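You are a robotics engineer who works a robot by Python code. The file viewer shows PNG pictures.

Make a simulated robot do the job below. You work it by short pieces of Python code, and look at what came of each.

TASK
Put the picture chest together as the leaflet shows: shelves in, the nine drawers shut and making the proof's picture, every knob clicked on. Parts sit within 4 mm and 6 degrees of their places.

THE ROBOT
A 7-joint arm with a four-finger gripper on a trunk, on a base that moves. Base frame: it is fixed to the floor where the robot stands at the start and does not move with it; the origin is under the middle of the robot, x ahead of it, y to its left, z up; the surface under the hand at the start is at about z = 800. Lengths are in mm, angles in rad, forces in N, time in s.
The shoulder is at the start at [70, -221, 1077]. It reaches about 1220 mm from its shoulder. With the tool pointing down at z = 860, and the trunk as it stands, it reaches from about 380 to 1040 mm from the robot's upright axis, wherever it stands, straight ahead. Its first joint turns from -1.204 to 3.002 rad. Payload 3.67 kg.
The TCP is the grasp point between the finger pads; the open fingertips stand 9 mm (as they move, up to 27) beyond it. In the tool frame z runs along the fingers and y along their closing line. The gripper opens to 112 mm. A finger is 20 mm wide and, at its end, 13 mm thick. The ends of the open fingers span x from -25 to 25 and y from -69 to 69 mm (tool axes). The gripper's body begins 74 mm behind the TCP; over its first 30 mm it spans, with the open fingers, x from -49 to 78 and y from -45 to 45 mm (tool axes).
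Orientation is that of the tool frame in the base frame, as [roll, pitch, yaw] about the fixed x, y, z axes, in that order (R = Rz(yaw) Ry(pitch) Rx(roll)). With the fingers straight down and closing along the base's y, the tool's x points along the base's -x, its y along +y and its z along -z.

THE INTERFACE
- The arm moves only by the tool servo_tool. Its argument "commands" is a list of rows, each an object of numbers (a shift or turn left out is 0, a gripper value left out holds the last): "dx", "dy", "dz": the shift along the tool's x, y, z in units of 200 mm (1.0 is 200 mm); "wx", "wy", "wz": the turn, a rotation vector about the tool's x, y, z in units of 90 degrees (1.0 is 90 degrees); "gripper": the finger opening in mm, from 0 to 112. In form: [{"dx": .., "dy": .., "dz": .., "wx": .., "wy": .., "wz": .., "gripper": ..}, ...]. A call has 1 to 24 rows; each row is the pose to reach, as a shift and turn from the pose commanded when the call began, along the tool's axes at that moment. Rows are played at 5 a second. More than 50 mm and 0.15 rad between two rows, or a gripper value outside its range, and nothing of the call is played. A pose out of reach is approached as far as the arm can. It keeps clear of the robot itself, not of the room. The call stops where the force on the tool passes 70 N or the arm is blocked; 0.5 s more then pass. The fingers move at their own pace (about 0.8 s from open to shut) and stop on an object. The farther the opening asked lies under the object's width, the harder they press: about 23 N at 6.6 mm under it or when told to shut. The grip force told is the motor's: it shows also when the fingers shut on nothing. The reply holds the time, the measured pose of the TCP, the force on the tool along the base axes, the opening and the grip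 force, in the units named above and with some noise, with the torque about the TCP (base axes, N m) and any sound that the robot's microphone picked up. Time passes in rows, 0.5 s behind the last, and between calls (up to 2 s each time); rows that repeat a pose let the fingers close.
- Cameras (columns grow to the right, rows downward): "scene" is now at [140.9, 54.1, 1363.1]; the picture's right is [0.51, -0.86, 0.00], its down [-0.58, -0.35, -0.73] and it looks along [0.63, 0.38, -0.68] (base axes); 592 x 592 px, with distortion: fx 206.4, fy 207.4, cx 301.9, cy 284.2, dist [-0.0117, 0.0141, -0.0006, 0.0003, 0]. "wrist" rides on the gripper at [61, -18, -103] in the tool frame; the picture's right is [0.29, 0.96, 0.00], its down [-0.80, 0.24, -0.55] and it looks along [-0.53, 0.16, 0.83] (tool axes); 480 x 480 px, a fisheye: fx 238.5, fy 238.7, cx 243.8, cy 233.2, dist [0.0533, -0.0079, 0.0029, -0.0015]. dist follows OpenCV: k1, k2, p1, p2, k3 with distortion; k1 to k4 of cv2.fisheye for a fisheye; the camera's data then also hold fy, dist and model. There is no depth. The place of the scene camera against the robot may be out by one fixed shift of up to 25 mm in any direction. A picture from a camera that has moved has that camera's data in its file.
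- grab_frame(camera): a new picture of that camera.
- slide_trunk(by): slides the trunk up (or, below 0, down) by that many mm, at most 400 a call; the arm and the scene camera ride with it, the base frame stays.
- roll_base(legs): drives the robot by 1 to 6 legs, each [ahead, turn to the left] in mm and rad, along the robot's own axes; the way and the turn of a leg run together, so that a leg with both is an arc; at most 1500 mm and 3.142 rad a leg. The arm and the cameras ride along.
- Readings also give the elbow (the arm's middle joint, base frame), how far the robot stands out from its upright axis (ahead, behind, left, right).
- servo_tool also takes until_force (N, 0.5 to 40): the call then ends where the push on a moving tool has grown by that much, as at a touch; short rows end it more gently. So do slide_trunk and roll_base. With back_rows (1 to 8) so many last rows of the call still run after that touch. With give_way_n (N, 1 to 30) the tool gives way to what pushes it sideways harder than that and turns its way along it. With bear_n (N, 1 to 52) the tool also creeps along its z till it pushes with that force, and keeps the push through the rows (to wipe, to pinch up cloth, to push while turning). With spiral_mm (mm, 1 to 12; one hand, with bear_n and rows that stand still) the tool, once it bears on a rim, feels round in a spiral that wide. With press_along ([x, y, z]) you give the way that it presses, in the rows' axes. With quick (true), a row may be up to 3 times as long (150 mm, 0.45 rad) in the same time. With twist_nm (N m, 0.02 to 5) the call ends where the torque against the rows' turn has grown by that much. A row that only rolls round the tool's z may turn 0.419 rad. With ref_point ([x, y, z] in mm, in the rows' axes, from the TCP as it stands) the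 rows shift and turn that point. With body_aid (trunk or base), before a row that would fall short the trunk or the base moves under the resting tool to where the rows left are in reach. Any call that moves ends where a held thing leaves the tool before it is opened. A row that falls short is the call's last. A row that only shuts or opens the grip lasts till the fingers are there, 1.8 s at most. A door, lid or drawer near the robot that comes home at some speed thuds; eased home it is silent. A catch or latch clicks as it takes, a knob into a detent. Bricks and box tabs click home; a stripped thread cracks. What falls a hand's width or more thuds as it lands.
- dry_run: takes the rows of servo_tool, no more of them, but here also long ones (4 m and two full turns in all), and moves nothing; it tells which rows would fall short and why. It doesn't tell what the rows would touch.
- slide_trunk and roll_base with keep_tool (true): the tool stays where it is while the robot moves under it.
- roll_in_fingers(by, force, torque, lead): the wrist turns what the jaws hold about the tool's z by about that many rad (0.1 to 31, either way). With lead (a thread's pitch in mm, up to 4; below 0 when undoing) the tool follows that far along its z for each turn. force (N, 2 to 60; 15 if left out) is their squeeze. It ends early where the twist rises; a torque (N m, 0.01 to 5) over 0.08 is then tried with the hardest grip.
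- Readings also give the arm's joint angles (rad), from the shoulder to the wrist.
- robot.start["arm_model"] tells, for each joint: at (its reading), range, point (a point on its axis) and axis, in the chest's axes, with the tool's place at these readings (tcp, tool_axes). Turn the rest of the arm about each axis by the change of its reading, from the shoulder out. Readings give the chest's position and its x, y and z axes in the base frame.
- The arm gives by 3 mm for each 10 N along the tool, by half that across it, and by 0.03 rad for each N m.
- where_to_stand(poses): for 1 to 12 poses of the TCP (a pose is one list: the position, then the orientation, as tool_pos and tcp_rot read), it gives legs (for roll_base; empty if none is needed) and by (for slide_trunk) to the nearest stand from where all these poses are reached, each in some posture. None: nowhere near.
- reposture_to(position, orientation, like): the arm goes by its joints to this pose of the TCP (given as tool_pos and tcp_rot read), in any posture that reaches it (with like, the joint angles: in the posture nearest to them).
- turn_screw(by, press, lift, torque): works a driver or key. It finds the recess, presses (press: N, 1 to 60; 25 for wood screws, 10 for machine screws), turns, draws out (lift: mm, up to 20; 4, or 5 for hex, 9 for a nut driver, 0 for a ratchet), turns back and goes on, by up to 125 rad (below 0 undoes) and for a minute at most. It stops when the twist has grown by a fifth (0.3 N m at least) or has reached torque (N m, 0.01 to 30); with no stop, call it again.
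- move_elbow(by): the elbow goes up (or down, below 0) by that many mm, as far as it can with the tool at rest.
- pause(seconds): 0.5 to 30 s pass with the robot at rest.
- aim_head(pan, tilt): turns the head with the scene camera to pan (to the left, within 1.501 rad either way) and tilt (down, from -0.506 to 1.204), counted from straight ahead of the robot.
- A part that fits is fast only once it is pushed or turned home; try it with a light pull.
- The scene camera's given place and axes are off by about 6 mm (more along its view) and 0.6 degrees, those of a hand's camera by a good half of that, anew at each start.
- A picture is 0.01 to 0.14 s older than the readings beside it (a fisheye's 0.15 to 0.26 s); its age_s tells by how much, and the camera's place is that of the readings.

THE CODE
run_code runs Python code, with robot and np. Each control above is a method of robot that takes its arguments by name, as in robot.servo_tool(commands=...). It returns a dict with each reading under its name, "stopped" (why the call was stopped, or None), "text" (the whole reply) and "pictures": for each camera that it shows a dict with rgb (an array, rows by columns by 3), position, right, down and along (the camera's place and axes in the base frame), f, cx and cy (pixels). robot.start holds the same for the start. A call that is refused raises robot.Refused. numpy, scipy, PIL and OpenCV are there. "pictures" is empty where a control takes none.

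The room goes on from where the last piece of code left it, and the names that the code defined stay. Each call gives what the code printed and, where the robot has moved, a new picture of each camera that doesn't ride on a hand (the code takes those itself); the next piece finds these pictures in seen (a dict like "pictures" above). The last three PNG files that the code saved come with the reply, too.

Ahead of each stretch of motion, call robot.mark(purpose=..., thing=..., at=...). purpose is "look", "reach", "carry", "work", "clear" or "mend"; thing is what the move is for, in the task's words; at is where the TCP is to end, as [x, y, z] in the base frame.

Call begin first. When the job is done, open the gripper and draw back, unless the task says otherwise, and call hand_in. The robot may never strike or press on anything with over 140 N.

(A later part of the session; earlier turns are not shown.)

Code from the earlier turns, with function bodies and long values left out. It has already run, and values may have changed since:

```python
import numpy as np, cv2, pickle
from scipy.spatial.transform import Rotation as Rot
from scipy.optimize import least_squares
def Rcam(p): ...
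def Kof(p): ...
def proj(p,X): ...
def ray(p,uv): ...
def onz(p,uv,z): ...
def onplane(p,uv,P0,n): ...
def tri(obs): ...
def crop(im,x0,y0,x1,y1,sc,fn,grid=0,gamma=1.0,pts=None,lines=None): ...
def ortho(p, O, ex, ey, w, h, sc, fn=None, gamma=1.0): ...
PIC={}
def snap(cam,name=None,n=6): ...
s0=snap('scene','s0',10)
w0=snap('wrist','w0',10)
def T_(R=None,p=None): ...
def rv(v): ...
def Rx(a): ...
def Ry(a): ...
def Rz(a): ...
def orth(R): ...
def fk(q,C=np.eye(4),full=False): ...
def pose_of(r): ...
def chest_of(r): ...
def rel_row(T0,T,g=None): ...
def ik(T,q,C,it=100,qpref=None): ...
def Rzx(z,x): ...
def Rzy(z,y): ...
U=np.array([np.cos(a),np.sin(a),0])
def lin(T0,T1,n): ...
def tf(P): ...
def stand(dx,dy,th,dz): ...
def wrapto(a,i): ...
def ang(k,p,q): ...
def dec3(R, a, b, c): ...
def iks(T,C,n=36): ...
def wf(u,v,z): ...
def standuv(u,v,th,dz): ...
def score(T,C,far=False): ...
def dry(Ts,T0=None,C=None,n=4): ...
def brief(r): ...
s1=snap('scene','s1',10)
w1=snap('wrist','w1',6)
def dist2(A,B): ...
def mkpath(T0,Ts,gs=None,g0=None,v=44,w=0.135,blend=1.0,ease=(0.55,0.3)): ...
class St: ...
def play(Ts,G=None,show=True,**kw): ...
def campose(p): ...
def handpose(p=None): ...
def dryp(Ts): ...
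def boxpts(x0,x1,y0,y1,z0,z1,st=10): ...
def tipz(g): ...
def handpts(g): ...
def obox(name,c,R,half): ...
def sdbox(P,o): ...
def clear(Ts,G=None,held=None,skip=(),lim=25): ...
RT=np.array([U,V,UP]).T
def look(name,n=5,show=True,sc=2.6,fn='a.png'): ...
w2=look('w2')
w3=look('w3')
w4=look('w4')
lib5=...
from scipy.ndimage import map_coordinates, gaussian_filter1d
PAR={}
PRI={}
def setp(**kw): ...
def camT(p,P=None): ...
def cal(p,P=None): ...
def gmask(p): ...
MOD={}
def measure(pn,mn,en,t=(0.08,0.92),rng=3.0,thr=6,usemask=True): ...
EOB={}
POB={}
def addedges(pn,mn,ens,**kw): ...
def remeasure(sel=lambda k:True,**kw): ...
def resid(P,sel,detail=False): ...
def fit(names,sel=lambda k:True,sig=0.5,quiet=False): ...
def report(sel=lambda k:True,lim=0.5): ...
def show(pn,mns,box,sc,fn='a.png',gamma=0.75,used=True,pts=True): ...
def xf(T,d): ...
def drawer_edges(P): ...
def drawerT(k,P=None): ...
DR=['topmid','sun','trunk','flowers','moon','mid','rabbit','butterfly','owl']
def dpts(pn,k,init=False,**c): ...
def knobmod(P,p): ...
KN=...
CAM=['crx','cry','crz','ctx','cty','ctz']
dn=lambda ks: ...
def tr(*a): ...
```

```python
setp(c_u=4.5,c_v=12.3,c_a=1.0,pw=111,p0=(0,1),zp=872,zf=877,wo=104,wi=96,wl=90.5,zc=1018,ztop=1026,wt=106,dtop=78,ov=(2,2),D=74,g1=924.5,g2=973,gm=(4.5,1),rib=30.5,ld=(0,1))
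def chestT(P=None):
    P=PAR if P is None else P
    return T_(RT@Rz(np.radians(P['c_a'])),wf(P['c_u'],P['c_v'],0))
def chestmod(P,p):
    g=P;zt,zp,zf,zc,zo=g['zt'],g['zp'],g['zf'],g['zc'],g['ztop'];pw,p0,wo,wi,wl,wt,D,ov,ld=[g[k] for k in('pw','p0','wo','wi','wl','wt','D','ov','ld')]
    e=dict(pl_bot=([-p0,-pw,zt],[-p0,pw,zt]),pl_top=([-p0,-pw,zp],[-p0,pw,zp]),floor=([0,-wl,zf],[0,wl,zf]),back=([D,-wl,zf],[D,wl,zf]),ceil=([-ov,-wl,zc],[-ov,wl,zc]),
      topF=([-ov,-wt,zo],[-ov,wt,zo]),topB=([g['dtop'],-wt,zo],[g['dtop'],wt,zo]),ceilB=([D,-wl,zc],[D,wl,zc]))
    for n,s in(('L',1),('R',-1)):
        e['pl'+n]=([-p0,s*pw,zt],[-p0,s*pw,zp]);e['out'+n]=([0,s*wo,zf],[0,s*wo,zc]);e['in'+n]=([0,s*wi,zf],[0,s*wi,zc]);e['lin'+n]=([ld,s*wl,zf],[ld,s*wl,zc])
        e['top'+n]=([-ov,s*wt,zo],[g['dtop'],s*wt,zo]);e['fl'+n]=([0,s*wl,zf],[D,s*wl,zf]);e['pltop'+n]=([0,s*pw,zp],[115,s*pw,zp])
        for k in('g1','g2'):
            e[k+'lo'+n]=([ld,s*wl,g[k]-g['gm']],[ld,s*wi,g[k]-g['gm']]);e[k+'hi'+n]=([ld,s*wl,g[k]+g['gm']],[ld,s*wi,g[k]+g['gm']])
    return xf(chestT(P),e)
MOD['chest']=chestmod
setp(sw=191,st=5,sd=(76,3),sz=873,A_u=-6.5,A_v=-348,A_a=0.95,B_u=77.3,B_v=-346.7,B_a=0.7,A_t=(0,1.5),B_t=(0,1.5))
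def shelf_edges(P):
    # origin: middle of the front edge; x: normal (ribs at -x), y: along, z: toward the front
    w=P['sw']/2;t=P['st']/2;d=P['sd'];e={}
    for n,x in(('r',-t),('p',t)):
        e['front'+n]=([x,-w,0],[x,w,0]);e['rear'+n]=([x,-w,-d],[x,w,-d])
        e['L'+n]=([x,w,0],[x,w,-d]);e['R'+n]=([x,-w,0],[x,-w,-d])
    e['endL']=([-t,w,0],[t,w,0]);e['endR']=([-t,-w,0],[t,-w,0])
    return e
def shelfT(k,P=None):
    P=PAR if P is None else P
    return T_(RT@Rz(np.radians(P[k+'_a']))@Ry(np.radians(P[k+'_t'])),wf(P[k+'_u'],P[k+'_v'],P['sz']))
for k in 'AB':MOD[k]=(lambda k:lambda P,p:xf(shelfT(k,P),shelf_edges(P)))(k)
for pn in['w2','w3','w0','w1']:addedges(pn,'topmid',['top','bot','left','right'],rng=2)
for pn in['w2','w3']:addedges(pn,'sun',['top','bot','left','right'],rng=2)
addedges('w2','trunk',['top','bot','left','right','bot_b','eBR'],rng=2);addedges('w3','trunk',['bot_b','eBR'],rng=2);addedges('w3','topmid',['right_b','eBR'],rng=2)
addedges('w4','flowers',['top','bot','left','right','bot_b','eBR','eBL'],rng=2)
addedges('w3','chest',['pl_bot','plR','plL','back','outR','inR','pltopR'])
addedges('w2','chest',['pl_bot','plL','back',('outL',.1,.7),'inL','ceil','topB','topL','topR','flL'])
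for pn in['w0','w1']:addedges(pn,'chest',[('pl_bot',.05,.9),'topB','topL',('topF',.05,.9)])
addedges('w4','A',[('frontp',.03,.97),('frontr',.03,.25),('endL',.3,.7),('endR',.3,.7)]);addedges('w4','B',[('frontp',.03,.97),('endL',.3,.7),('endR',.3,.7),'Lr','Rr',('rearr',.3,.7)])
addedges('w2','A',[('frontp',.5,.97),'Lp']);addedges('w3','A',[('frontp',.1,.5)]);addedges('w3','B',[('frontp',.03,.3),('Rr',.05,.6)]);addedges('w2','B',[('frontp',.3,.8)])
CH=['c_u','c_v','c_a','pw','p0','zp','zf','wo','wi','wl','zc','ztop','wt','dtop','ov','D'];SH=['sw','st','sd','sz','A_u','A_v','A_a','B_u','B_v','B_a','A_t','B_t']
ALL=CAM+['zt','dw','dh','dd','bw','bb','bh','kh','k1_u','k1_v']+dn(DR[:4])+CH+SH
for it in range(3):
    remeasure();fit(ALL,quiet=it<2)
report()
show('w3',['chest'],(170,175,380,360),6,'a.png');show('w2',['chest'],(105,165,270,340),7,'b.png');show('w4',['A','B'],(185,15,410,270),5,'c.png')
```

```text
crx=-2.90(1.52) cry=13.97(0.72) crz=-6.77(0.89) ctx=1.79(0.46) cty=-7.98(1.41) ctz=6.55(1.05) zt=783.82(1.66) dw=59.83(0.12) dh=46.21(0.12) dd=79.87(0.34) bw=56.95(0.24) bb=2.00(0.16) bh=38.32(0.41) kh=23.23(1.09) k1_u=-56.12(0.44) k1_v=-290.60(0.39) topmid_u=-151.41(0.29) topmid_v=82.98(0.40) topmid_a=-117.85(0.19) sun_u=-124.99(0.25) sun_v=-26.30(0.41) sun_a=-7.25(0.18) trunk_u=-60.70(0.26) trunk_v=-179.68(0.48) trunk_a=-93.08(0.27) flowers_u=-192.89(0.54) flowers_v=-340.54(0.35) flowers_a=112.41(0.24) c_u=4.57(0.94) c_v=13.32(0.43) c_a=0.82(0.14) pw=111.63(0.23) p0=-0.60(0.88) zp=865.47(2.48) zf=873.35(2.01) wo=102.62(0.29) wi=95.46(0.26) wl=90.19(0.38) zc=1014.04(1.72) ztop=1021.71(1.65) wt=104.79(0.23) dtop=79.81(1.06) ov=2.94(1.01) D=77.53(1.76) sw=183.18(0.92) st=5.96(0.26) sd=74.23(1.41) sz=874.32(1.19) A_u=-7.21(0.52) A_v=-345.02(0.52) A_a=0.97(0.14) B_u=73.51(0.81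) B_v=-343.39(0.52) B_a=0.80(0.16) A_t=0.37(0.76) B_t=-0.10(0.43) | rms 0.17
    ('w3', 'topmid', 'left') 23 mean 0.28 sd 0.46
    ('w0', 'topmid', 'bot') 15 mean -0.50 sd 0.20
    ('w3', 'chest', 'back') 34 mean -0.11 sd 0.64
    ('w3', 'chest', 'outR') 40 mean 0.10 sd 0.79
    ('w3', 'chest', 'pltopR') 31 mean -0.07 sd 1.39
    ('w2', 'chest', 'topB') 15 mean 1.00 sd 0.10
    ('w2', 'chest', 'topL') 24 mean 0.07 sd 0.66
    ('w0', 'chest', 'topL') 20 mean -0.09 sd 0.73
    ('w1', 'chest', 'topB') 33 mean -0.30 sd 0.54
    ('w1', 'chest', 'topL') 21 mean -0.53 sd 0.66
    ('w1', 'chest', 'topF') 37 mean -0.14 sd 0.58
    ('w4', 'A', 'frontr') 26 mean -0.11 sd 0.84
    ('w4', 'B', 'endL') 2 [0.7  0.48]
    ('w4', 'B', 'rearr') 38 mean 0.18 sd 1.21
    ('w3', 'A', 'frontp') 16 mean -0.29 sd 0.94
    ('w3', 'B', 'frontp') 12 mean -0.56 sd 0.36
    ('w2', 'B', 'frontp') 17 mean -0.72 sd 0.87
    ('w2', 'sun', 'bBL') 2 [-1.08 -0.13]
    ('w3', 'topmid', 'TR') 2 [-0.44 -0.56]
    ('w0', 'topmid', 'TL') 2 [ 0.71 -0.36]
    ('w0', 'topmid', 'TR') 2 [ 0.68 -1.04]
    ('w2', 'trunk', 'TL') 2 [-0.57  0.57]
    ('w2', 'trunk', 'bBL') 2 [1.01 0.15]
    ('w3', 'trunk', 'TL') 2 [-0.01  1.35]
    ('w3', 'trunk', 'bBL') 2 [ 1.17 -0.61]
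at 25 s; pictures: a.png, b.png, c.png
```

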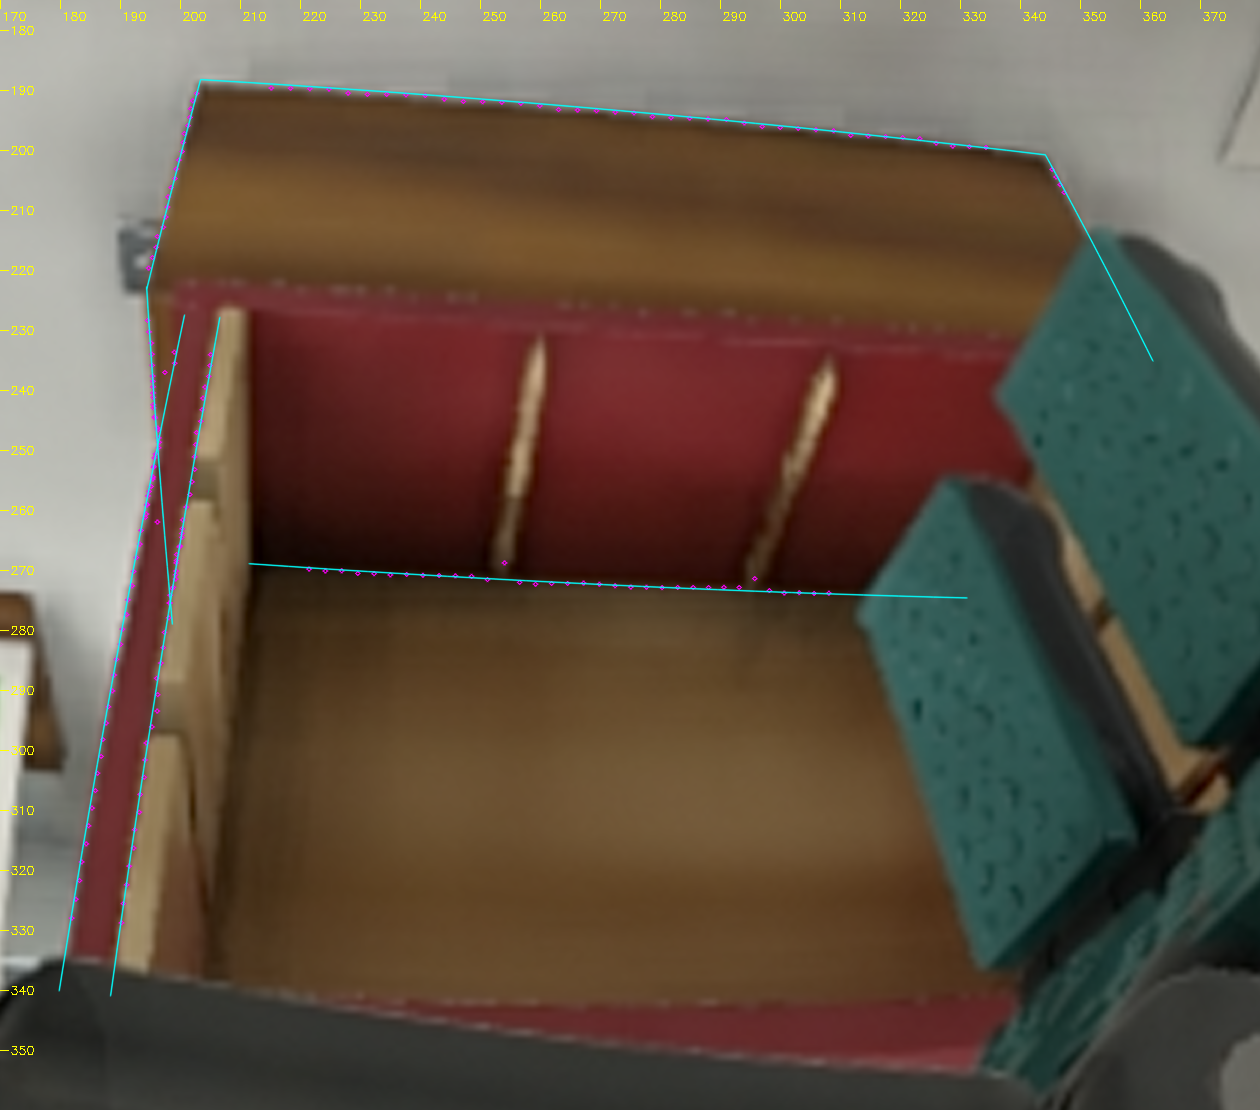

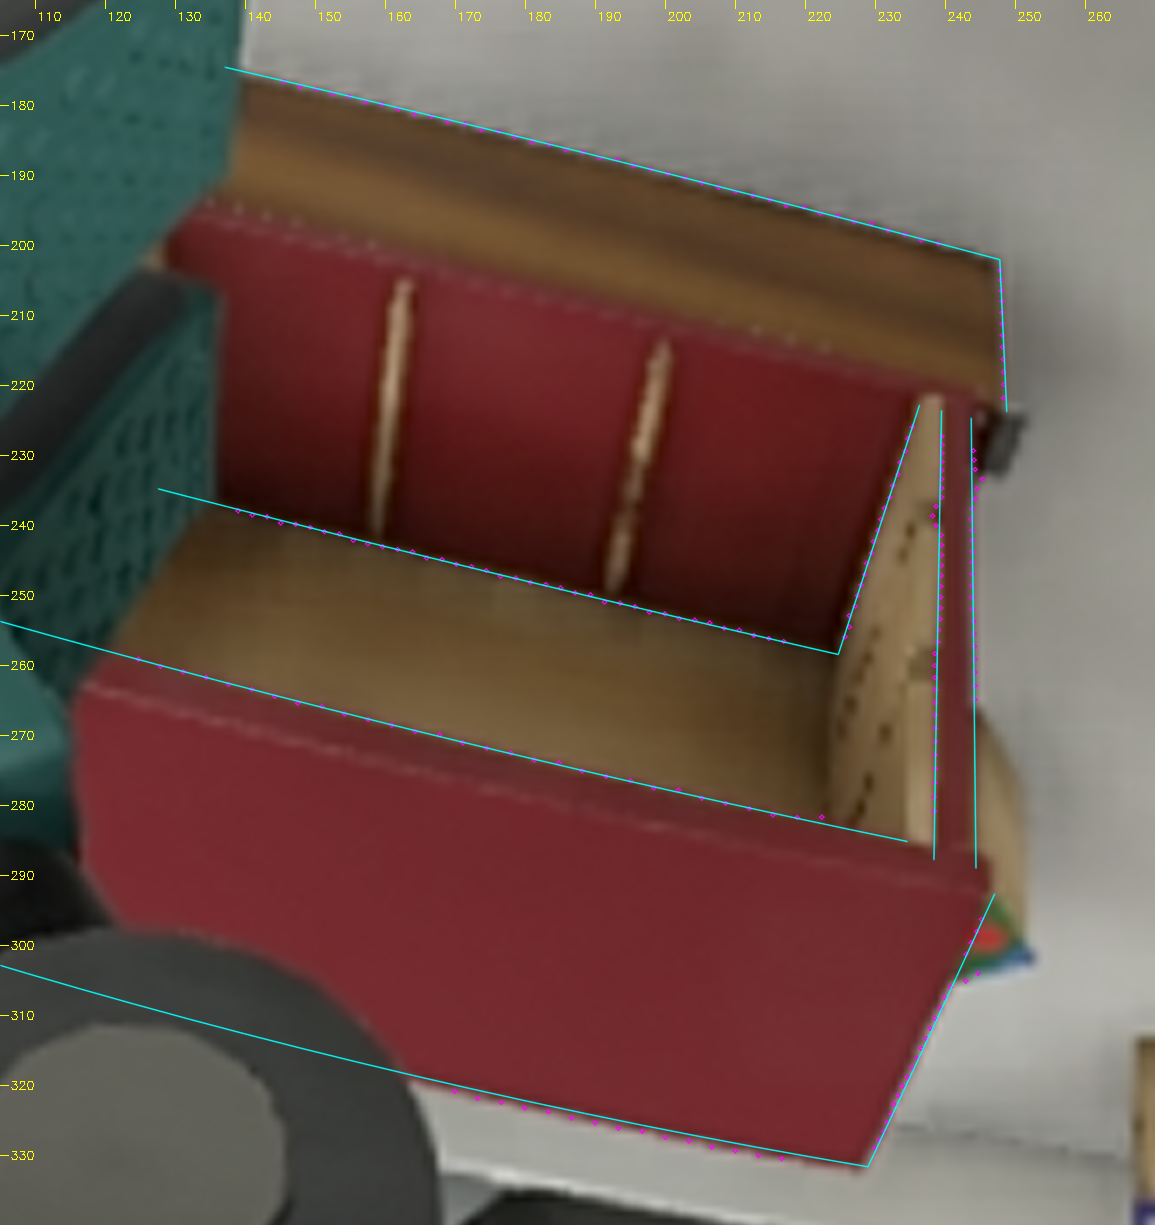

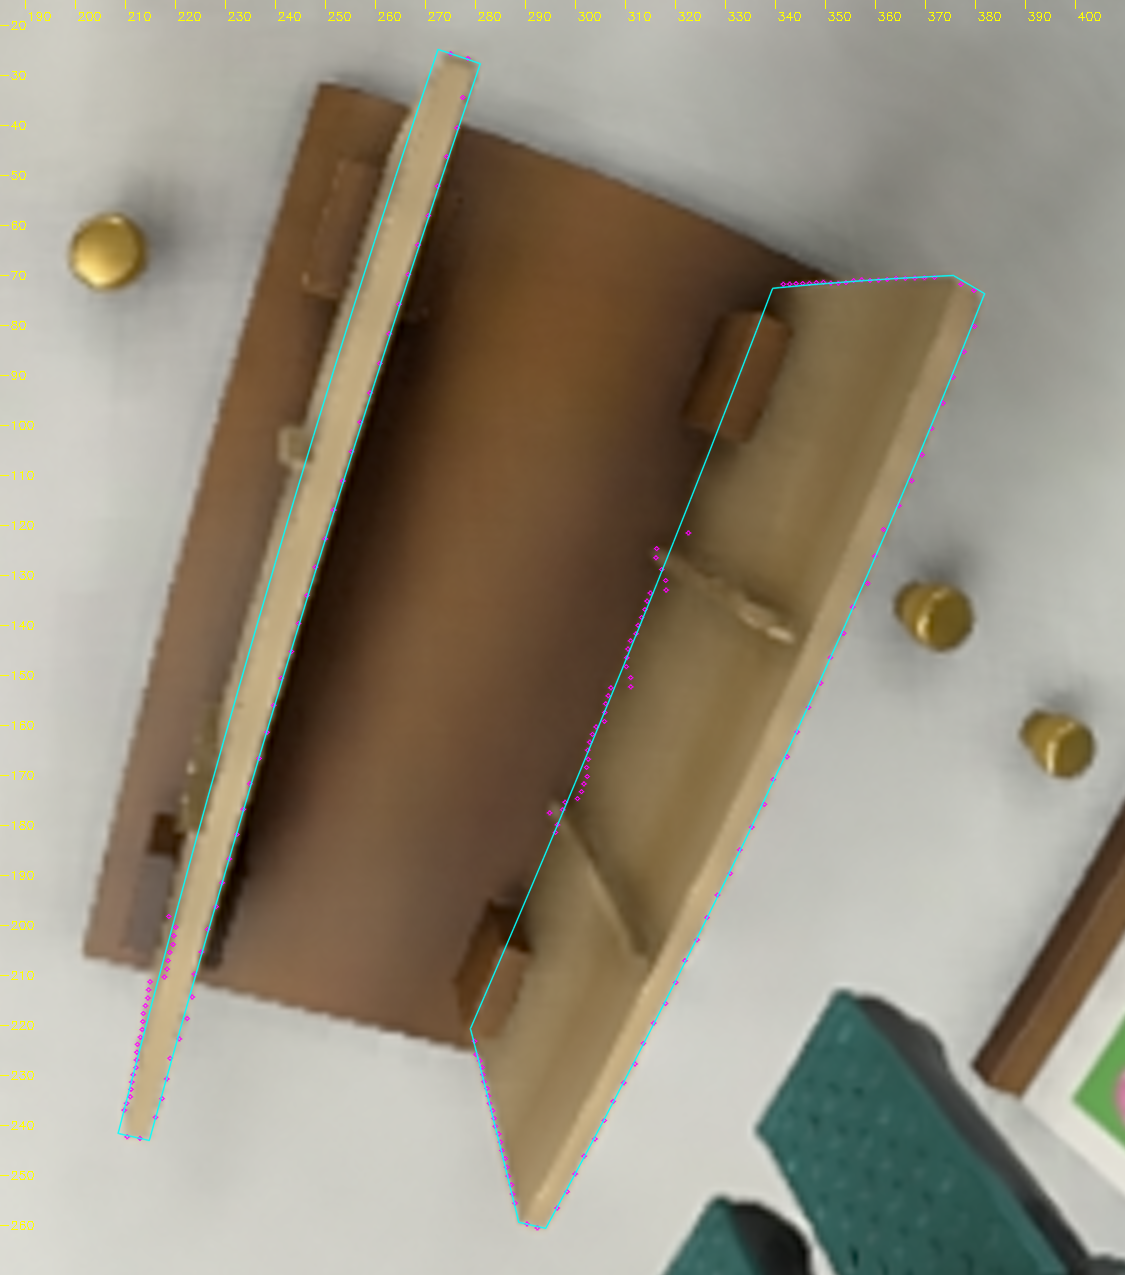

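```python
pm=dict(w3);pm['rgb']=np.mean([PIC[k]['rgb'] for k in['w2','w3','w4']],0)
def tproj(p,X,P=None,raw=False):
    X=np.asarray(X,float).reshape(-1,3);H=p['hand'];return proj(p if raw else cal(p,P),X@H[:3,:3].T+H[:3,3])
FP=[[x,y,9] for y in(56,-56) for x in(25,5,-5,-25)]
print(tproj(w3,FP,raw=True));print(tproj(w3,FP))
crop(w4['rgb'],300,200,440,350,8,'a.png',10,0.7,tproj(w3,FP,raw=True))
crop(w4['rgb'],25,140,165,290,8,'b.png',10,0.7,tproj(w3,FP,raw=True))
```

```text
[[356.28 207.96]
 [339.78 236.69]
 [331.93 249.76]
 [317.23 273.28]
 [149.33 147.92]
 [144.9  184.94]
 [143.36 201.67]
 [141.28 231.56]]
[[355.75 222.  ]
 [337.69 251.09]
 [329.2  264.14]
 [313.49 287.33]
 [136.25 158.49]
 [132.54 197.11]
 [131.41 214.27]
 [130.21 244.43]]
at 25 s; pictures: a.png, b.png
```

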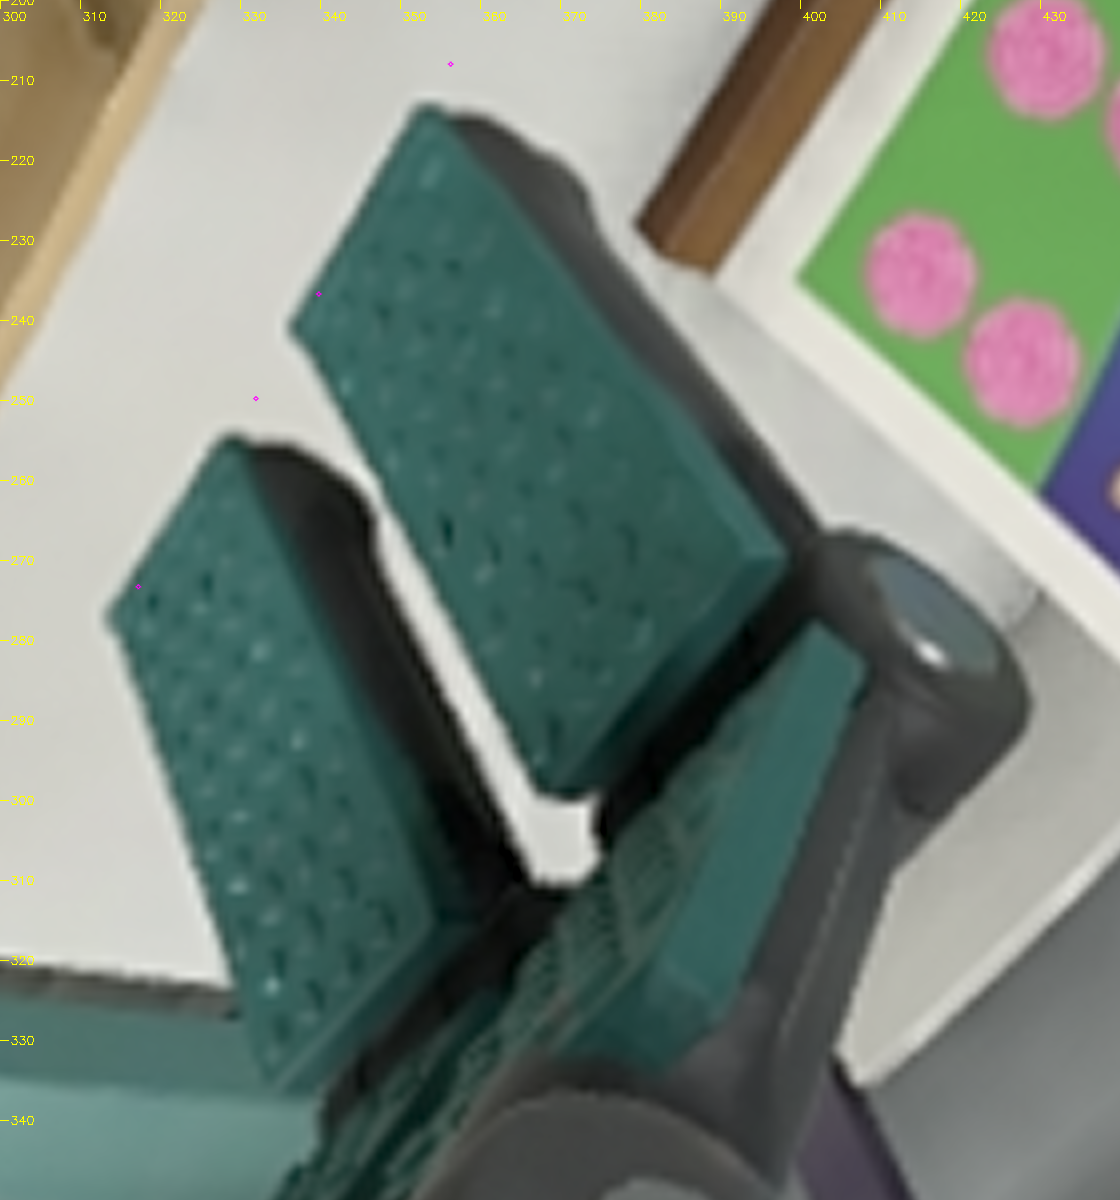

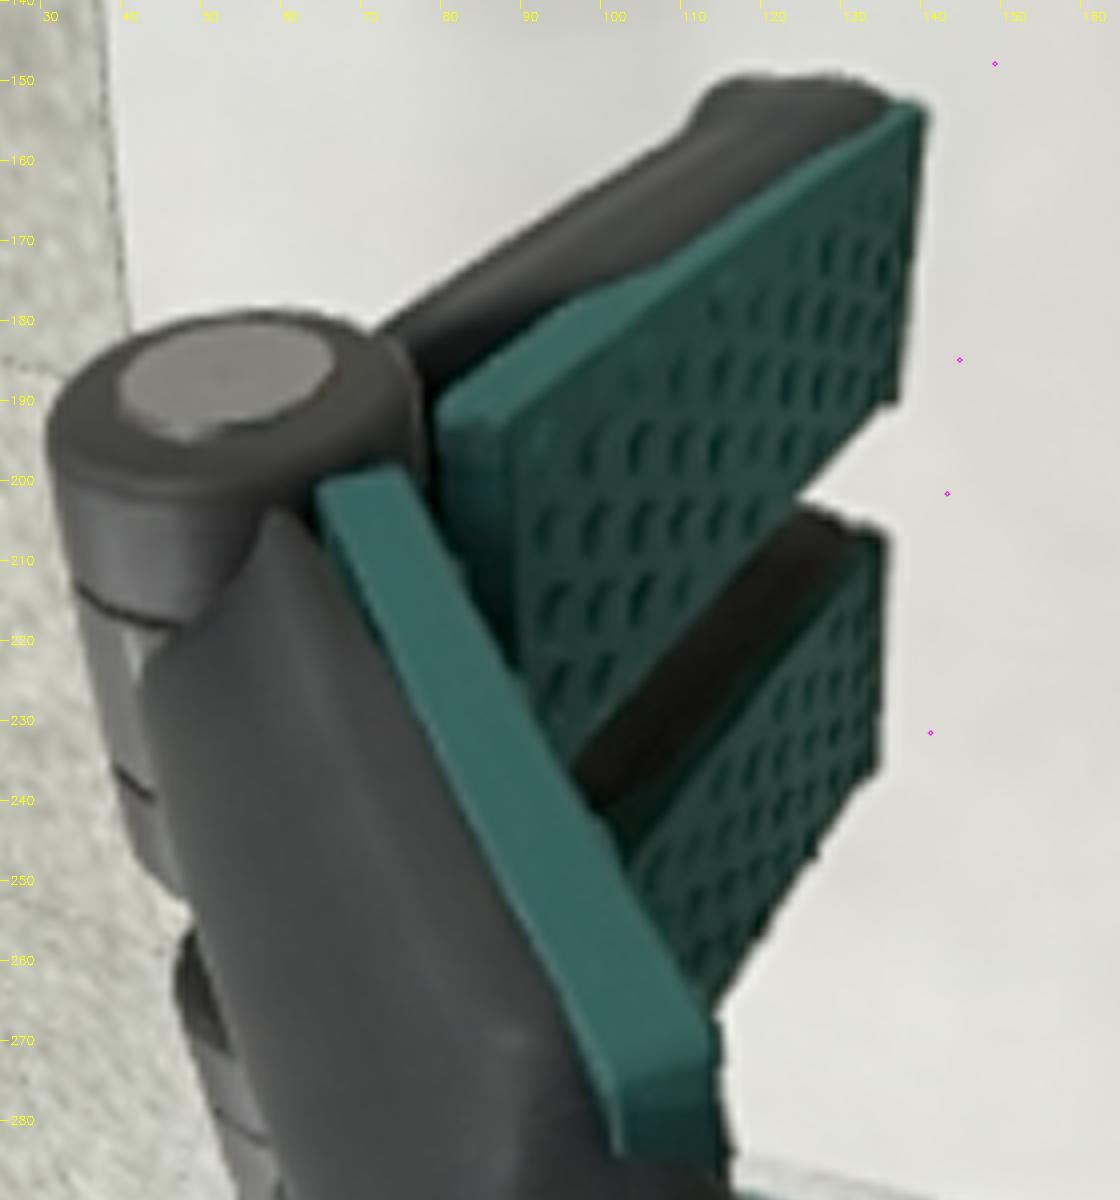

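```python
setp(fy=(56,0.3),fz=(9,0.5),fx1=(25,0.3),fx0=(5,0.3))
def fingmod(P,p): return xf(p['hand'],{'f%d'%i:[x,y,P['fz']] for i,(y,x) in enumerate([(y,x) for y in(P['fy'],-P['fy']) for x in(P['fx1'],P['fx0'],-P['fx0'],-P['fx1'])])})
MOD['fing']=fingmod
for i,uv in enumerate([(352.3,212.8),(336,241),(328,254.3),(313,277.3),(141,153),(137.3,190.3),(136,206.7),(135,236.3)]):POB['w4','fing','f%d'%i]=np.array(uv,float)
setp(crx=(0,8),cry=(0,8),crz=(0,8),ctx=(0,3),cty=(0,3),ctz=(0,3))
FG=['fy','fz','fx1','fx0']
keep=dict(PAR);fit(CAM+FG,lambda k:k[1]=='fing');report(lambda k:k[1]=='fing',0.2)
print(np.linalg.inv(w4['hand'])@camT(w4))
for k in[('w4','A','frontr'),('w4','B','rearr'),('w3','chest','pltopR'),('w3','A','frontp'),('w2','B','frontp'),('w3','B','frontp')]:EOB.pop(k,None)
addedges('w3','chest',[('outR',.35,.9),('pltopR',.03,.3)]);addedges('w4','A',[('frontr',.02,.12)])
POB.pop(('w3','trunk','TL'));POB.pop(('w3','trunk','bBL'));POB.pop(('w2','sun','bBL'))
fit([k for k in ALL if k not in CAM],lambda k:k[1]!='fing',sig=1.5,quiet=True)
for it in range(3):
    fit(ALL+FG,quiet=it<2);remeasure()
report()
print(np.linalg.inv(w4['hand'])@camT(w4))
```

```text
crx=-3.43(5.55) cry=4.57(5.22) crz=2.80(1.54) ctx=2.60(0.78) cty=-3.10(0.77) ctz=1.56(0.74) fy=56.10(0.27) fz=8.92(0.49) fx1=24.85(0.16) fx0=4.99(0.11) | rms 0.31
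    ('w4', 'fing', 'f1') 2 [-0.23  0.2 ]
    ('w4', 'fing', 'f3') 2 [0.25 0.18]
[[  0.29  -0.8   -0.53  63.55]
 [  0.96   0.24   0.16 -17.5 ]
 [ -0.    -0.56   0.83 -97.97]
 [  0.     0.     0.     1.  ]]
<string>:84: RuntimeWarning: invalid value encountered in sqrt
<string>:32: RuntimeWarning: invalid value encountered in divide
crx=-0.66(0.95) cry=15.02(0.71) crz=-2.83(0.84) ctx=1.18(0.14) cty=-3.41(0.31) ctz=2.34(0.42) zt=789.50(0.62) dw=59.89(0.12) dh=46.26(0.12) dd=79.82(0.34) bw=57.04(0.24) bb=1.79(0.16) bh=38.49(0.46) kh=21.20(0.94) k1_u=-56.12(0.31) k1_v=-291.19(0.34) topmid_u=-150.95(0.26) topmid_v=83.62(0.23) topmid_a=-117.99(0.19) sun_u=-124.74(0.21) sun_v=-26.04(0.16) sun_a=-7.46(0.19) trunk_u=-60.95(0.25) trunk_v=-179.19(0.27) trunk_a=-93.13(0.28) flowers_u=-192.69(0.33) flowers_v=-341.04(0.22) flowers_a=112.37(0.23) c_u=4.82(0.95) c_v=13.07(0.19) c_a=0.58(0.15) pw=111.62(0.00) p0=-0.27(0.90) zp=1261533901112139437020545024.00(0.00) zf=879.56(1.50) wo=102.89(0.29) wi=95.60(0.26) wl=90.45(0.39) zc=1020.64(0.71) ztop=1027.24(0.68) wt=104.77(0.23) dtop=78.97(1.06) ov=3.50(0.99) D=76.88(1.76) sw=183.34(1.18) st=6.04(0.27) sd=76.00(3.00) sz=880.11(1.09) A_u=-7.20(0.20) A_v=-345.97(0.40) A_a=0.92(0.14) B_u=73.91(0.64) B_v=-344.61(0.42) B_a=0.65(0.17) A_t=0.25(0.77) B_t=0.09(0.46) fy=56.08(0.16) fz=9.36(0.47) fx1=24.73(0.13) fx0=4.89(0.13) | rms 0.18
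    ('w2', 'topmid', 'left') 18 mean -0.00 sd 0.51
    ('w0', 'topmid', 'left') 12 mean 0.34 sd 0.39
    ('w2', 'sun', 'top') 23 mean -0.55 sd 0.18
    ('w3', 'sun', 'bot') 34 mean 0.54 sd 0.17
    ('w2', 'trunk', 'left') 15 mean -0.04 sd 0.50
    ('w3', 'chest', 'back') 34 mean -0.10 sd 0.61
    ('w2', 'chest', 'topB') 15 mean 1.43 sd 0.11
    ('w0', 'chest', 'topL') 21 mean -0.13 sd 0.70
    ('w1', 'chest', 'pl_bot') 40 mean -0.44 sd 0.37
    ('w1', 'chest', 'topL') 21 mean -0.52 sd 0.68
    ('w1', 'chest', 'topF') 37 mean -0.14 sd 0.56
    ('w4', 'B', 'endL') 2 [0.63 0.4 ]
    ('w0', 'topmid', 'TL') 2 [ 0.81 -0.19]
    ('w0', 'topmid', 'TR') 2 [ 0.71 -0.85]
    ('w2', 'trunk', 'TL') 2 [-0.59  0.58]
    ('w2', 'trunk', 'bBL') 2 [0.95 0.07]
    ('w4', 'flowers', 'bBL') 2 [0.15 0.83]
    ('w4', 'fing', 'f0') 2 [0.13 1.32]
    ('w4', 'fing', 'f1') 2 [-0.41  1.59]
    ('w4', 'fing', 'f2') 2 [-0.27  1.01]
    ('w4', 'fing', 'f3') 2 [-0.13  1.18]
    ('w4', 'fing', 'f7') 2 [-0.81 -0.01]
[[  0.3   -0.8   -0.53  62.98]
 [  0.95   0.24   0.17 -18.82]
 [ -0.01  -0.55   0.83 -97.15]
 [  0.     0.     0.     1.  ]]
at 25 s; pictures: none, as the robot has not moved
```

```python
lib5=lib5.replace("return np.r_[r,[(P[k]-PRI[k][0])/PRI[k][1] for k in names if k in PRI]]","return np.r_[r,[(P[k]-PRI[k][0])/PRI[k][1] for k in names if k in PRI],(x-x0)/40]")
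lib5=lib5.replace("    return T\ndef cal","    if 'dp' in p:T=T@T_(rv(np.array([P[p['dp']+k] for k in('rx','ry','rz')])/1000),[P[p['dp']+k] for k in('tx','ty','tz')])\n    return T\ndef cal")
lib5=lib5.replace("q['cy']=p['cy']+P.get('dcy',0)","q['cy']=p['cy']+P.get('dcy',0);q['dist']=p['dist']+[P.get('dk',0)/1000,0,0,0]").replace("key=(c['f'],c['cx'],c['cy'],id(o['pts']))","key=(c['f'],c['cx'],c['cy'],c['dist'][0],o['pts'].tobytes())")
lib5=lib5.replace("PAR={};PRI={}","").replace("MOD={} ","").replace("EOB={};POB={}","")
open('lib5.py','w').write(lib5);exec(lib5)
PAR['zp']=872.;EOB.pop(('w3','chest','pltopR'),None)
for k in['w2','w3','w4']:
    r=PIC[k]['read'];D=np.linalg.inv(PIC[k]['hand'])@fk(r['joint angles'],chest_of(r));D2=np.linalg.inv(PIC[k]['hand'])@pose_of(r)
    print(k,'fk',D[:3,3],Rot.from_matrix(D[:3,:3]).as_rotvec()*1000,'read',D2[:3,3],Rot.from_matrix(D2[:3,:3]).as_rotvec()*1000)
remeasure()
keep=dict(PAR)
setp(df=(0,5),dcx=(0,5),dcy=(0,5),dk=(0,20))
fit(ALL+FG+['df','dcx','dcy','dk']);report(lim=0.6)
print(np.linalg.inv(w4['hand'])@camT(w4))
show('w3',['A','B'],(0,140,140,260),9,'a.png');show('w2',['A','B'],(0,115,110,215),11,'b.png');show('w0',['chest','topmid'],(100,130,260,320),7,'c.png')
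```

```text
w2 fk [-0.64 -0.44  1.04] [ 2.15  0.21 -1.95] read [ 0.04 -0.8  -0.02] [ 2.72  0.68 -1.4 ]
w3 fk [-1.34 -1.82  0.51] [2.12 0.08 0.85] read [-0.8  -1.02 -0.12] [2.   2.52 1.52]
w4 fk [-0.66 -3.19  1.22] [4.09 2.39 0.57] read [ 0.87 -0.37 -0.16] [ 1.77  0.69 -0.64]
crx=8.70(3.69) cry=7.72(3.93) crz=-2.47(1.17) ctx=0.87(0.18) cty=-3.58(0.32) ctz=2.48(0.65) zt=791.05(0.72) dw=59.76(0.12) dh=46.23(0.12) dd=79.51(0.35) bw=56.60(0.25) bb=1.70(0.17) bh=38.28(0.48) kh=21.07(1.03) k1_u=-55.85(0.35) k1_v=-290.78(0.36) topmid_u=-151.32(0.28) topmid_v=84.07(0.24) topmid_a=-118.01(0.19) sun_u=-125.36(0.24) sun_v=-25.78(0.17) sun_a=-7.55(0.19) trunk_u=-61.38(0.26) trunk_v=-179.11(0.28) trunk_a=-93.11(0.28) flowers_u=-191.99(0.35) flowers_v=-340.97(0.25) flowers_a=112.43(0.24) c_u=4.67(0.94) c_v=13.33(0.21) c_a=0.69(0.15) pw=111.83(0.24) p0=-0.00(0.88) zp=872.00(40.00) zf=879.93(1.51) wo=102.84(0.29) wi=95.75(0.26) wl=90.69(0.39) zc=1021.20(0.72) ztop=1028.59(0.70) wt=104.67(0.23) dtop=80.10(1.06) ov=2.91(0.98) D=77.91(1.77) sw=181.83(1.24) st=5.92(0.27) sd=76.00(2.99) sz=882.24(1.21) A_u=-7.19(0.20) A_v=-345.51(0.42) A_a=0.84(0.15) B_u=73.57(0.66) B_v=-344.22(0.42) B_a=0.64(0.19) A_t=0.06(0.76) B_t=0.11(0.47) fy=56.30(0.19) fz=9.18(0.48) fx1=24.82(0.14) fx0=4.91(0.13) df=-1.63(0.53) dcx=-2.23(1.01) dcy=-2.70(0.94) dk=5.76(1.56) | rms 0.15
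    ('w3', 'chest', 'back') 34 mean -0.10 sd 0.60
    ('w2', 'chest', 'topB') 15 mean 1.04 sd 0.11
    ('w0', 'chest', 'topL') 21 mean -0.12 sd 0.70
    ('w1', 'chest', 'topL') 21 mean -0.51 sd 0.67
    ('w0', 'topmid', 'TR') 2 [ 0.84 -0.92]
    ('w4', 'flowers', 'bBL') 2 [0.39 0.96]
    ('w3', 'knobs', 'k1') 2 [0.8  0.72]
    ('w4', 'fing', 'f0') 2 [0.15 1.18]
    ('w4', 'fing', 'f1') 2 [-0.42  1.48]
    ('w4', 'fing', 'f2') 2 [-0.29  0.9 ]
    ('w4', 'fing', 'f3') 2 [-0.19  1.04]
[[  0.29  -0.8   -0.52  62.95]
 [  0.96   0.24   0.16 -19.12]
 [ -0.    -0.55   0.84 -96.94]
 [  0.     0.     0.     1.  ]]
at 25 s; pictures: a.png, b.png, c.png
```

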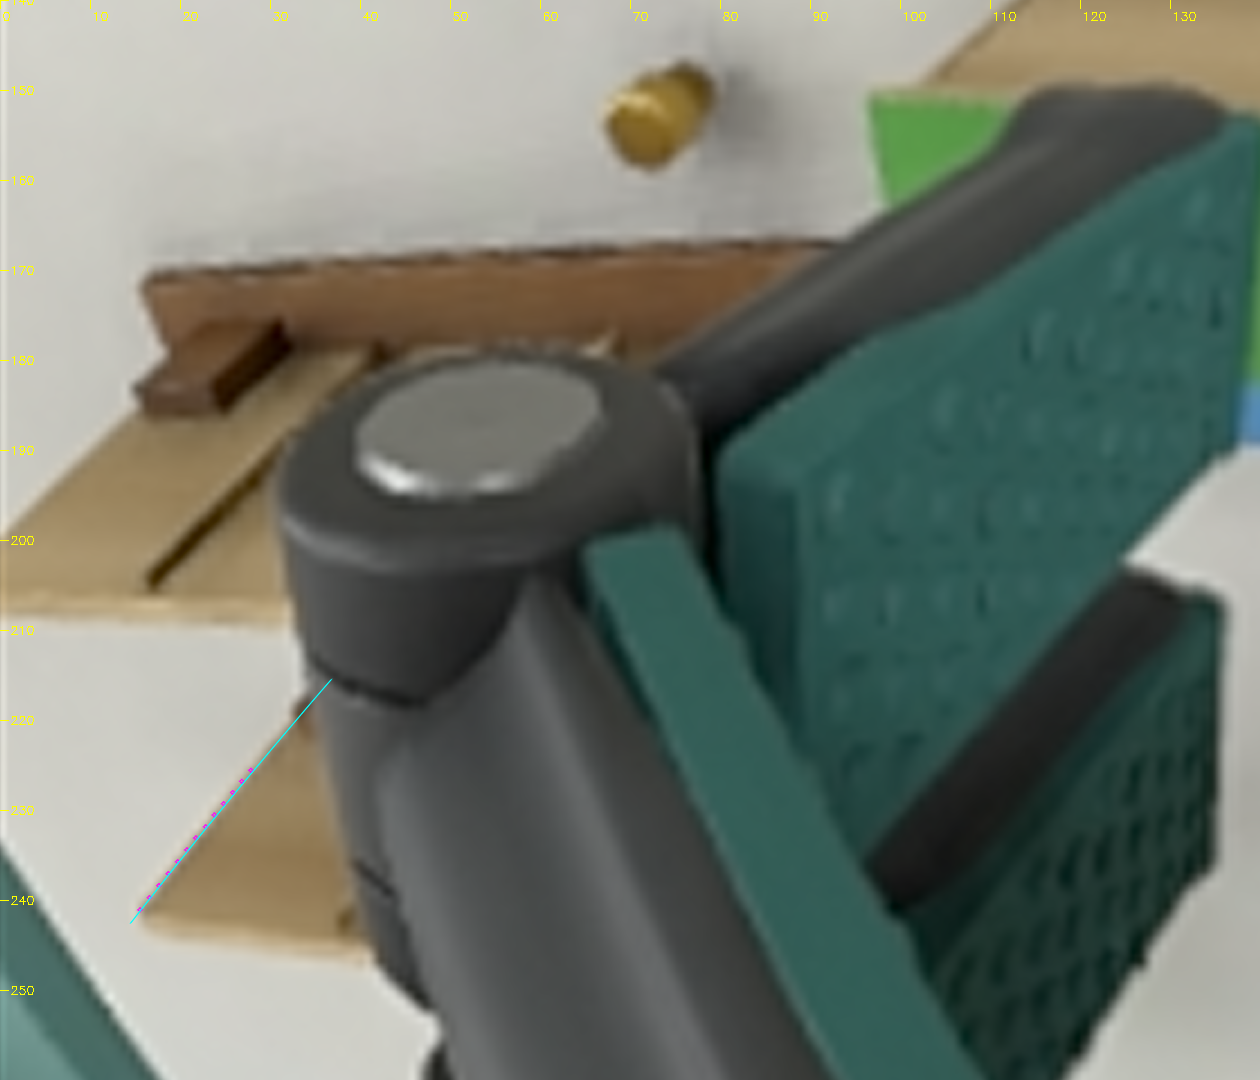

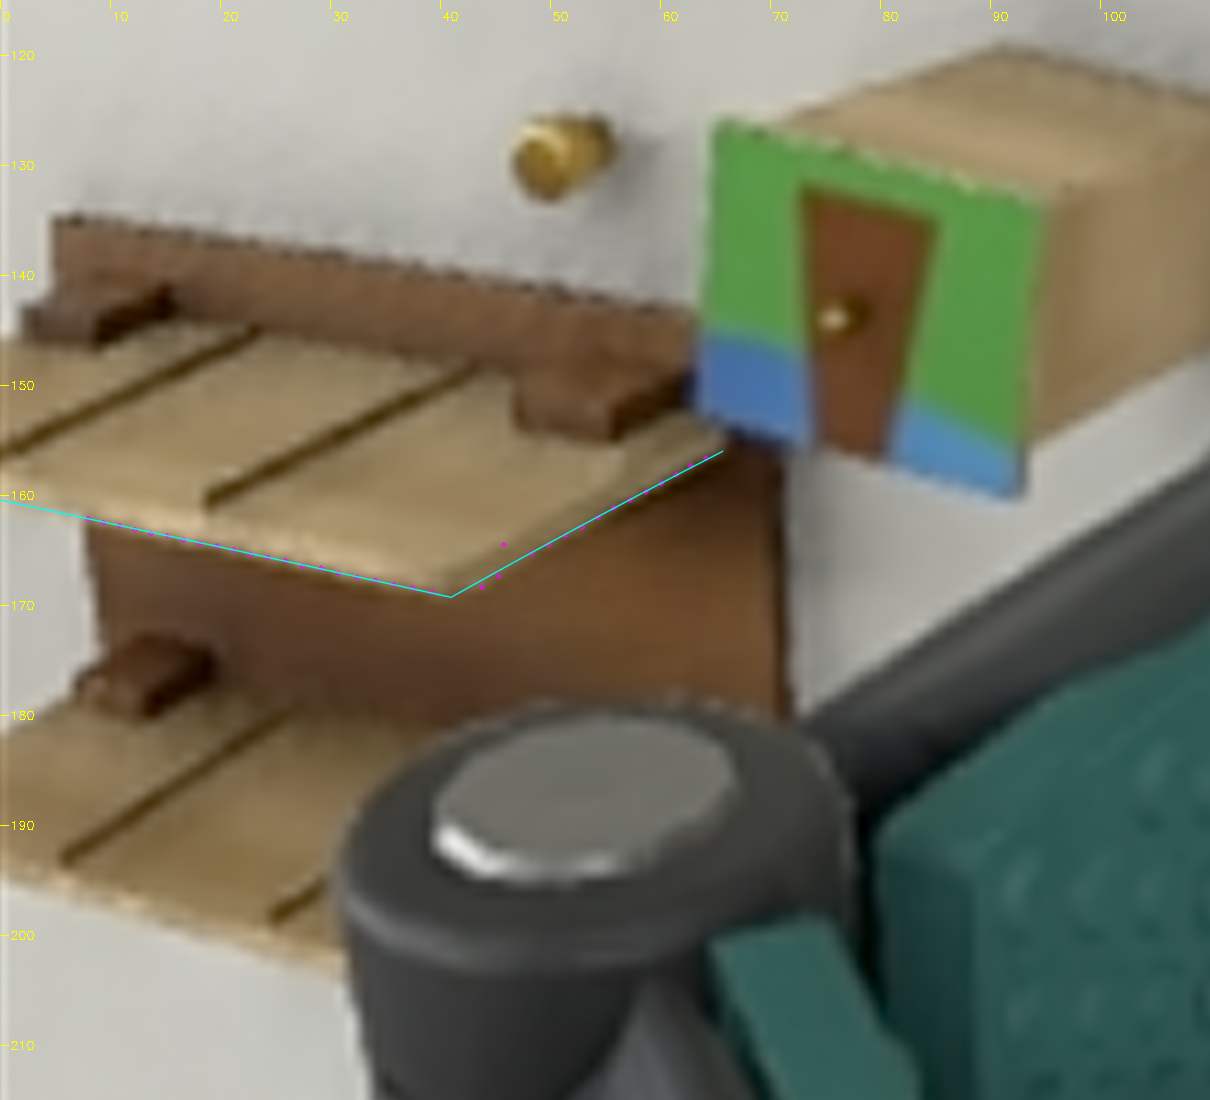

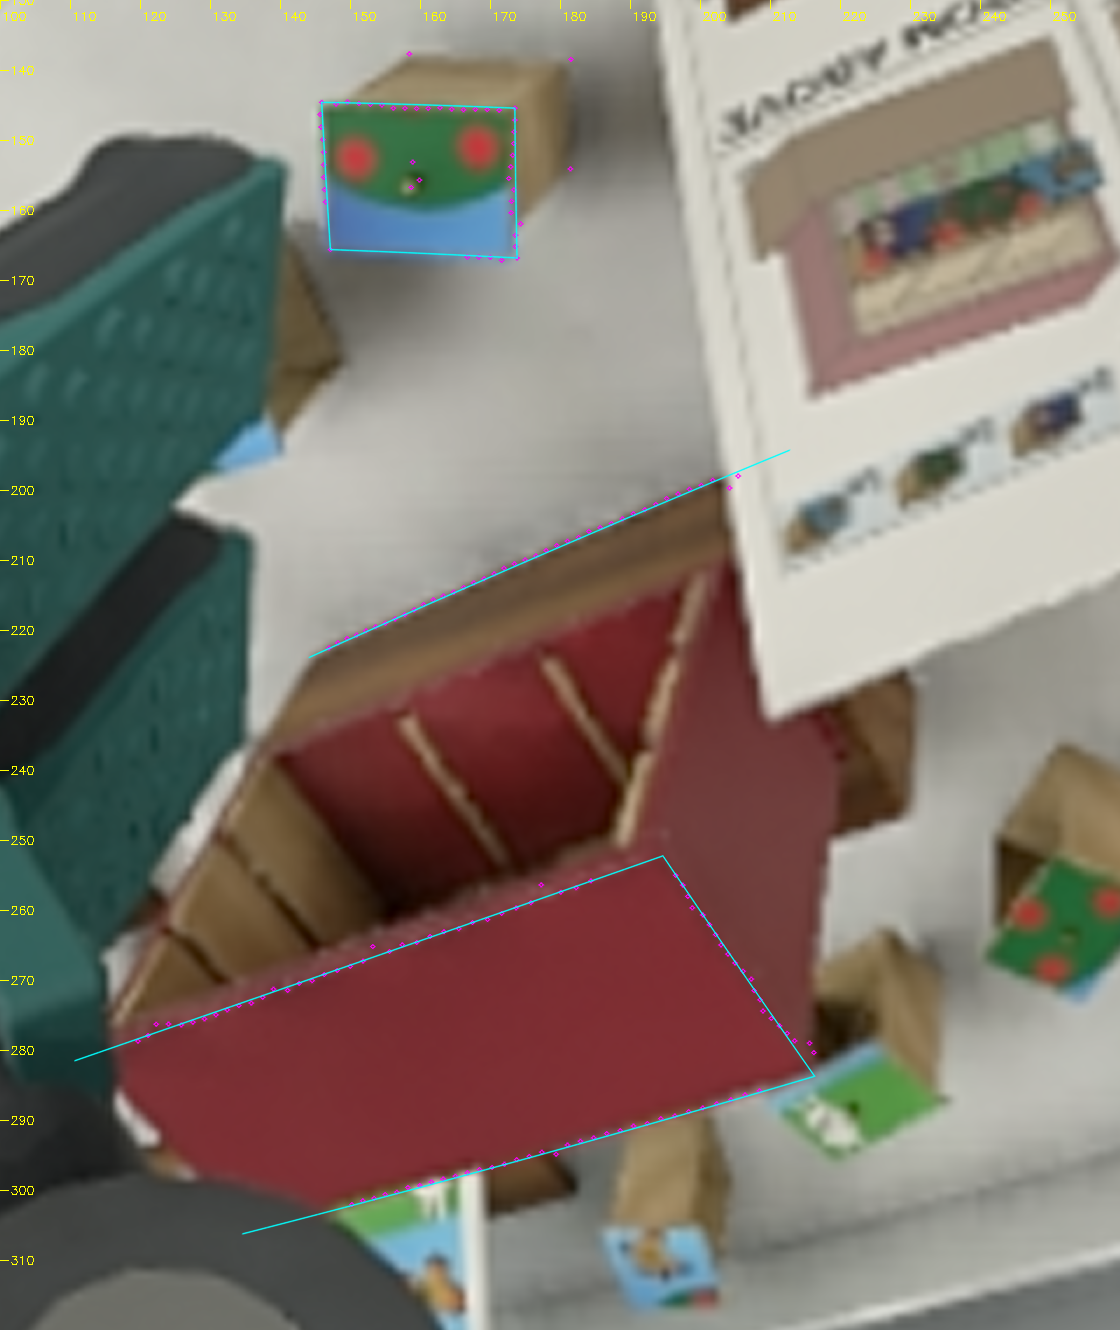

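```python
PAR.update(keep);setp(df=(0,0.5),dcx=(0,0.5),dcy=(0,0.5),dk=(0,1))
lib5=lib5.replace("    if p['model']!='fisheye':return p\n","""    if p['model']!='fisheye':
        if 'dp' not in p:return p
        T=campose(p)@T_(rv(np.array([P[p['dp']+k] for k in('rx','ry','rz')])/1000),[P[p['dp']+k] for k in('tx','ty','tz')])
        q=dict(p);q['position']=T[:3,3];q['right'],q['down'],q['along']=T[:3,:3].T;return q
""");open('lib5.py','w').write(lib5);exec(lib5)
def freepic(pn,sr,st):
    PIC[pn]['dp']=pn;setp(**{pn+k:(0,sr) for k in('rx','ry','rz')},**{pn+k:(0,st) for k in('tx','ty','tz')});return [pn+k for k in('rx','ry','rz','tx','ty','tz')]
S0P=freepic('s0',12,15);S1P=freepic('s1',12,15)
dpts('s0','topmid',TL=(270,351.5),TR=(291,358.7),BR=(283.5,376),BL=(261.5,367))
dpts('s0','sun',TR=(308.7,337.7),BR=(326,337.7),BL=(328.3,358.8),TL=(309.3,359))
dpts('s0','trunk',TL=(354.3,315.2),TR=(374,314),BR=(379.3,327.7),BL=(358.3,329))
dpts('s0','flowers',BR=(446.8,342.3),TR=(464,356),TL=(449,368),BL=(432.5,353))
dpts('s1','topmid',TL=(307.8,318.7),TR=(322.3,322.5),BR=(319.5,333),BL=(305,328.7))
dpts('s1','sun',TR=(332.3,309.5),BR=(343.5,309.3),BL=(345.3,322.3),TL=(333.3,322.7))
dpts('s1','trunk',TL=(361.2,293.5),TR=(375,292.7),BR=(377.7,301),BL=(363.7,302.3))
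dpts('s1','flowers',BR=(420.3,310.3),TR=(429.7,318.3),TL=(419,326),BL=(410.3,317.5))
_cm=chestmod
def chestmod2(P,p):
    e=_cm(P,p);e['pBR'],e['pBL']=e['pl_bot'];e['tBR'],e['tBL']=e['topB'];return e
MOD['chest']=chestmod2
for pn,d in dict(s0=dict(pBL=(263.7,330),pBR=(330.3,321),tBL=(254.5,255),tBR=(328.7,248.5)),s1=dict(pBL=(297.8,304.2),pBR=(343.8,297),tBL=(295.5,256),tBR=(345,249.3))).items():
    for k,uv in d.items():POB[pn,'chest',k]=np.array(uv,float)
fit(S0P,lambda k:k[0]=='s0');fit(S1P,lambda k:k[0]=='s1');report(lambda k:k[0] in('s0','s1'),0.5)
for nm,a,b in [('A topL',(385,301.2),(381,283.3)),('A topR',(440,295.5),(420.3,278.3)),('B topL',(374.5,284.3),(375,271)),('B topR',(425.3,278.3),(411.5,265.7))]:
    print(nm,tf(onplane(cal(s0),a,wf(-7 if nm[0]=='A' else 74,-345,0),U)),tf(onplane(cal(s1),b,wf(-7 if nm[0]=='A' else 74,-345,0),U)))
H=w1['hand'];L=[]
def boxlines(x0,x1,y0,y1,z0,z1):
    import itertools
    c=list(itertools.product((x0,x1),(y0,y1),(z0,z1)));return [(np.array(a,float),np.array(b,float)) for i,a in enumerate(c) for b in c[i+1:] if sum(x!=y for x,y in zip(a,b))==1]
for bx in[(-33,33,-45,45,-140,-84),(-25,25,56,69,-28,9),(-25,25,-69,-56,-28,9)]:
    for a,b in boxlines(*bx):L.append(proj(cal(s1),np.array([a,b])@H[:3,:3].T+H[:3,3]))
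crop(s1['rgb'],175,115,295,295,7,'a.png',10,0.6,None,L)
```

```text
s0rx=-14.00(5.91) s0ry=-16.21(4.00) s0rz=-11.57(2.31) s0tx=-3.62(2.45) s0ty=-5.17(3.49) s0tz=15.22(1.07) | rms 0.57
s1rx=-11.67(7.61) s1ry=-12.66(5.43) s1rz=-4.94(3.17) s1tx=-4.31(4.83) s1ty=-6.12(6.53) s1tz=10.36(2.61) | rms 0.64
    ('s0', 'topmid', 'TL') 2 [-0.47 -0.7 ]
    ('s0', 'topmid', 'BL') 2 [-0.68  0.42]
    ('s0', 'flowers', 'BR') 2 [-15.4   12.78]
    ('s0', 'flowers', 'TR') 2 [-15.06  15.02]
    ('s0', 'flowers', 'TL') 2 [14.78 -9.01]
    ('s0', 'flowers', 'BL') 2 [13.58 -8.68]
    ('s1', 'sun', 'TL') 2 [ 0.8  -0.21]
    ('s1', 'trunk', 'TR') 2 [-0.84 -0.38]
    ('s1', 'flowers', 'BR') 2 [-10.49   7.46]
    ('s1', 'flowers', 'TR') 2 [-10.41   8.42]
    ('s1', 'flowers', 'TL') 2 [10.3 -6.6]
    ('s1', 'flowers', 'BL') 2 [ 9.44 -6.66]
    ('s0', 'chest', 'pBR') 2 [0.62 0.89]
    ('s0', 'chest', 'tBR') 2 [1.05 0.16]
A topL [  -7.   -255.35  883.7 ] [  -7.   -251.17  883.5 ]
A topR [  -7.   -437.07  882.83] [  -7.   -441.85  878.65]
B topL [  74.   -255.66  878.15] [  74.   -258.04  873.89]
B topR [  74.   -436.17  883.1 ] [  74.   -441.9   876.43]
at 25 s; pictures: a.png
```

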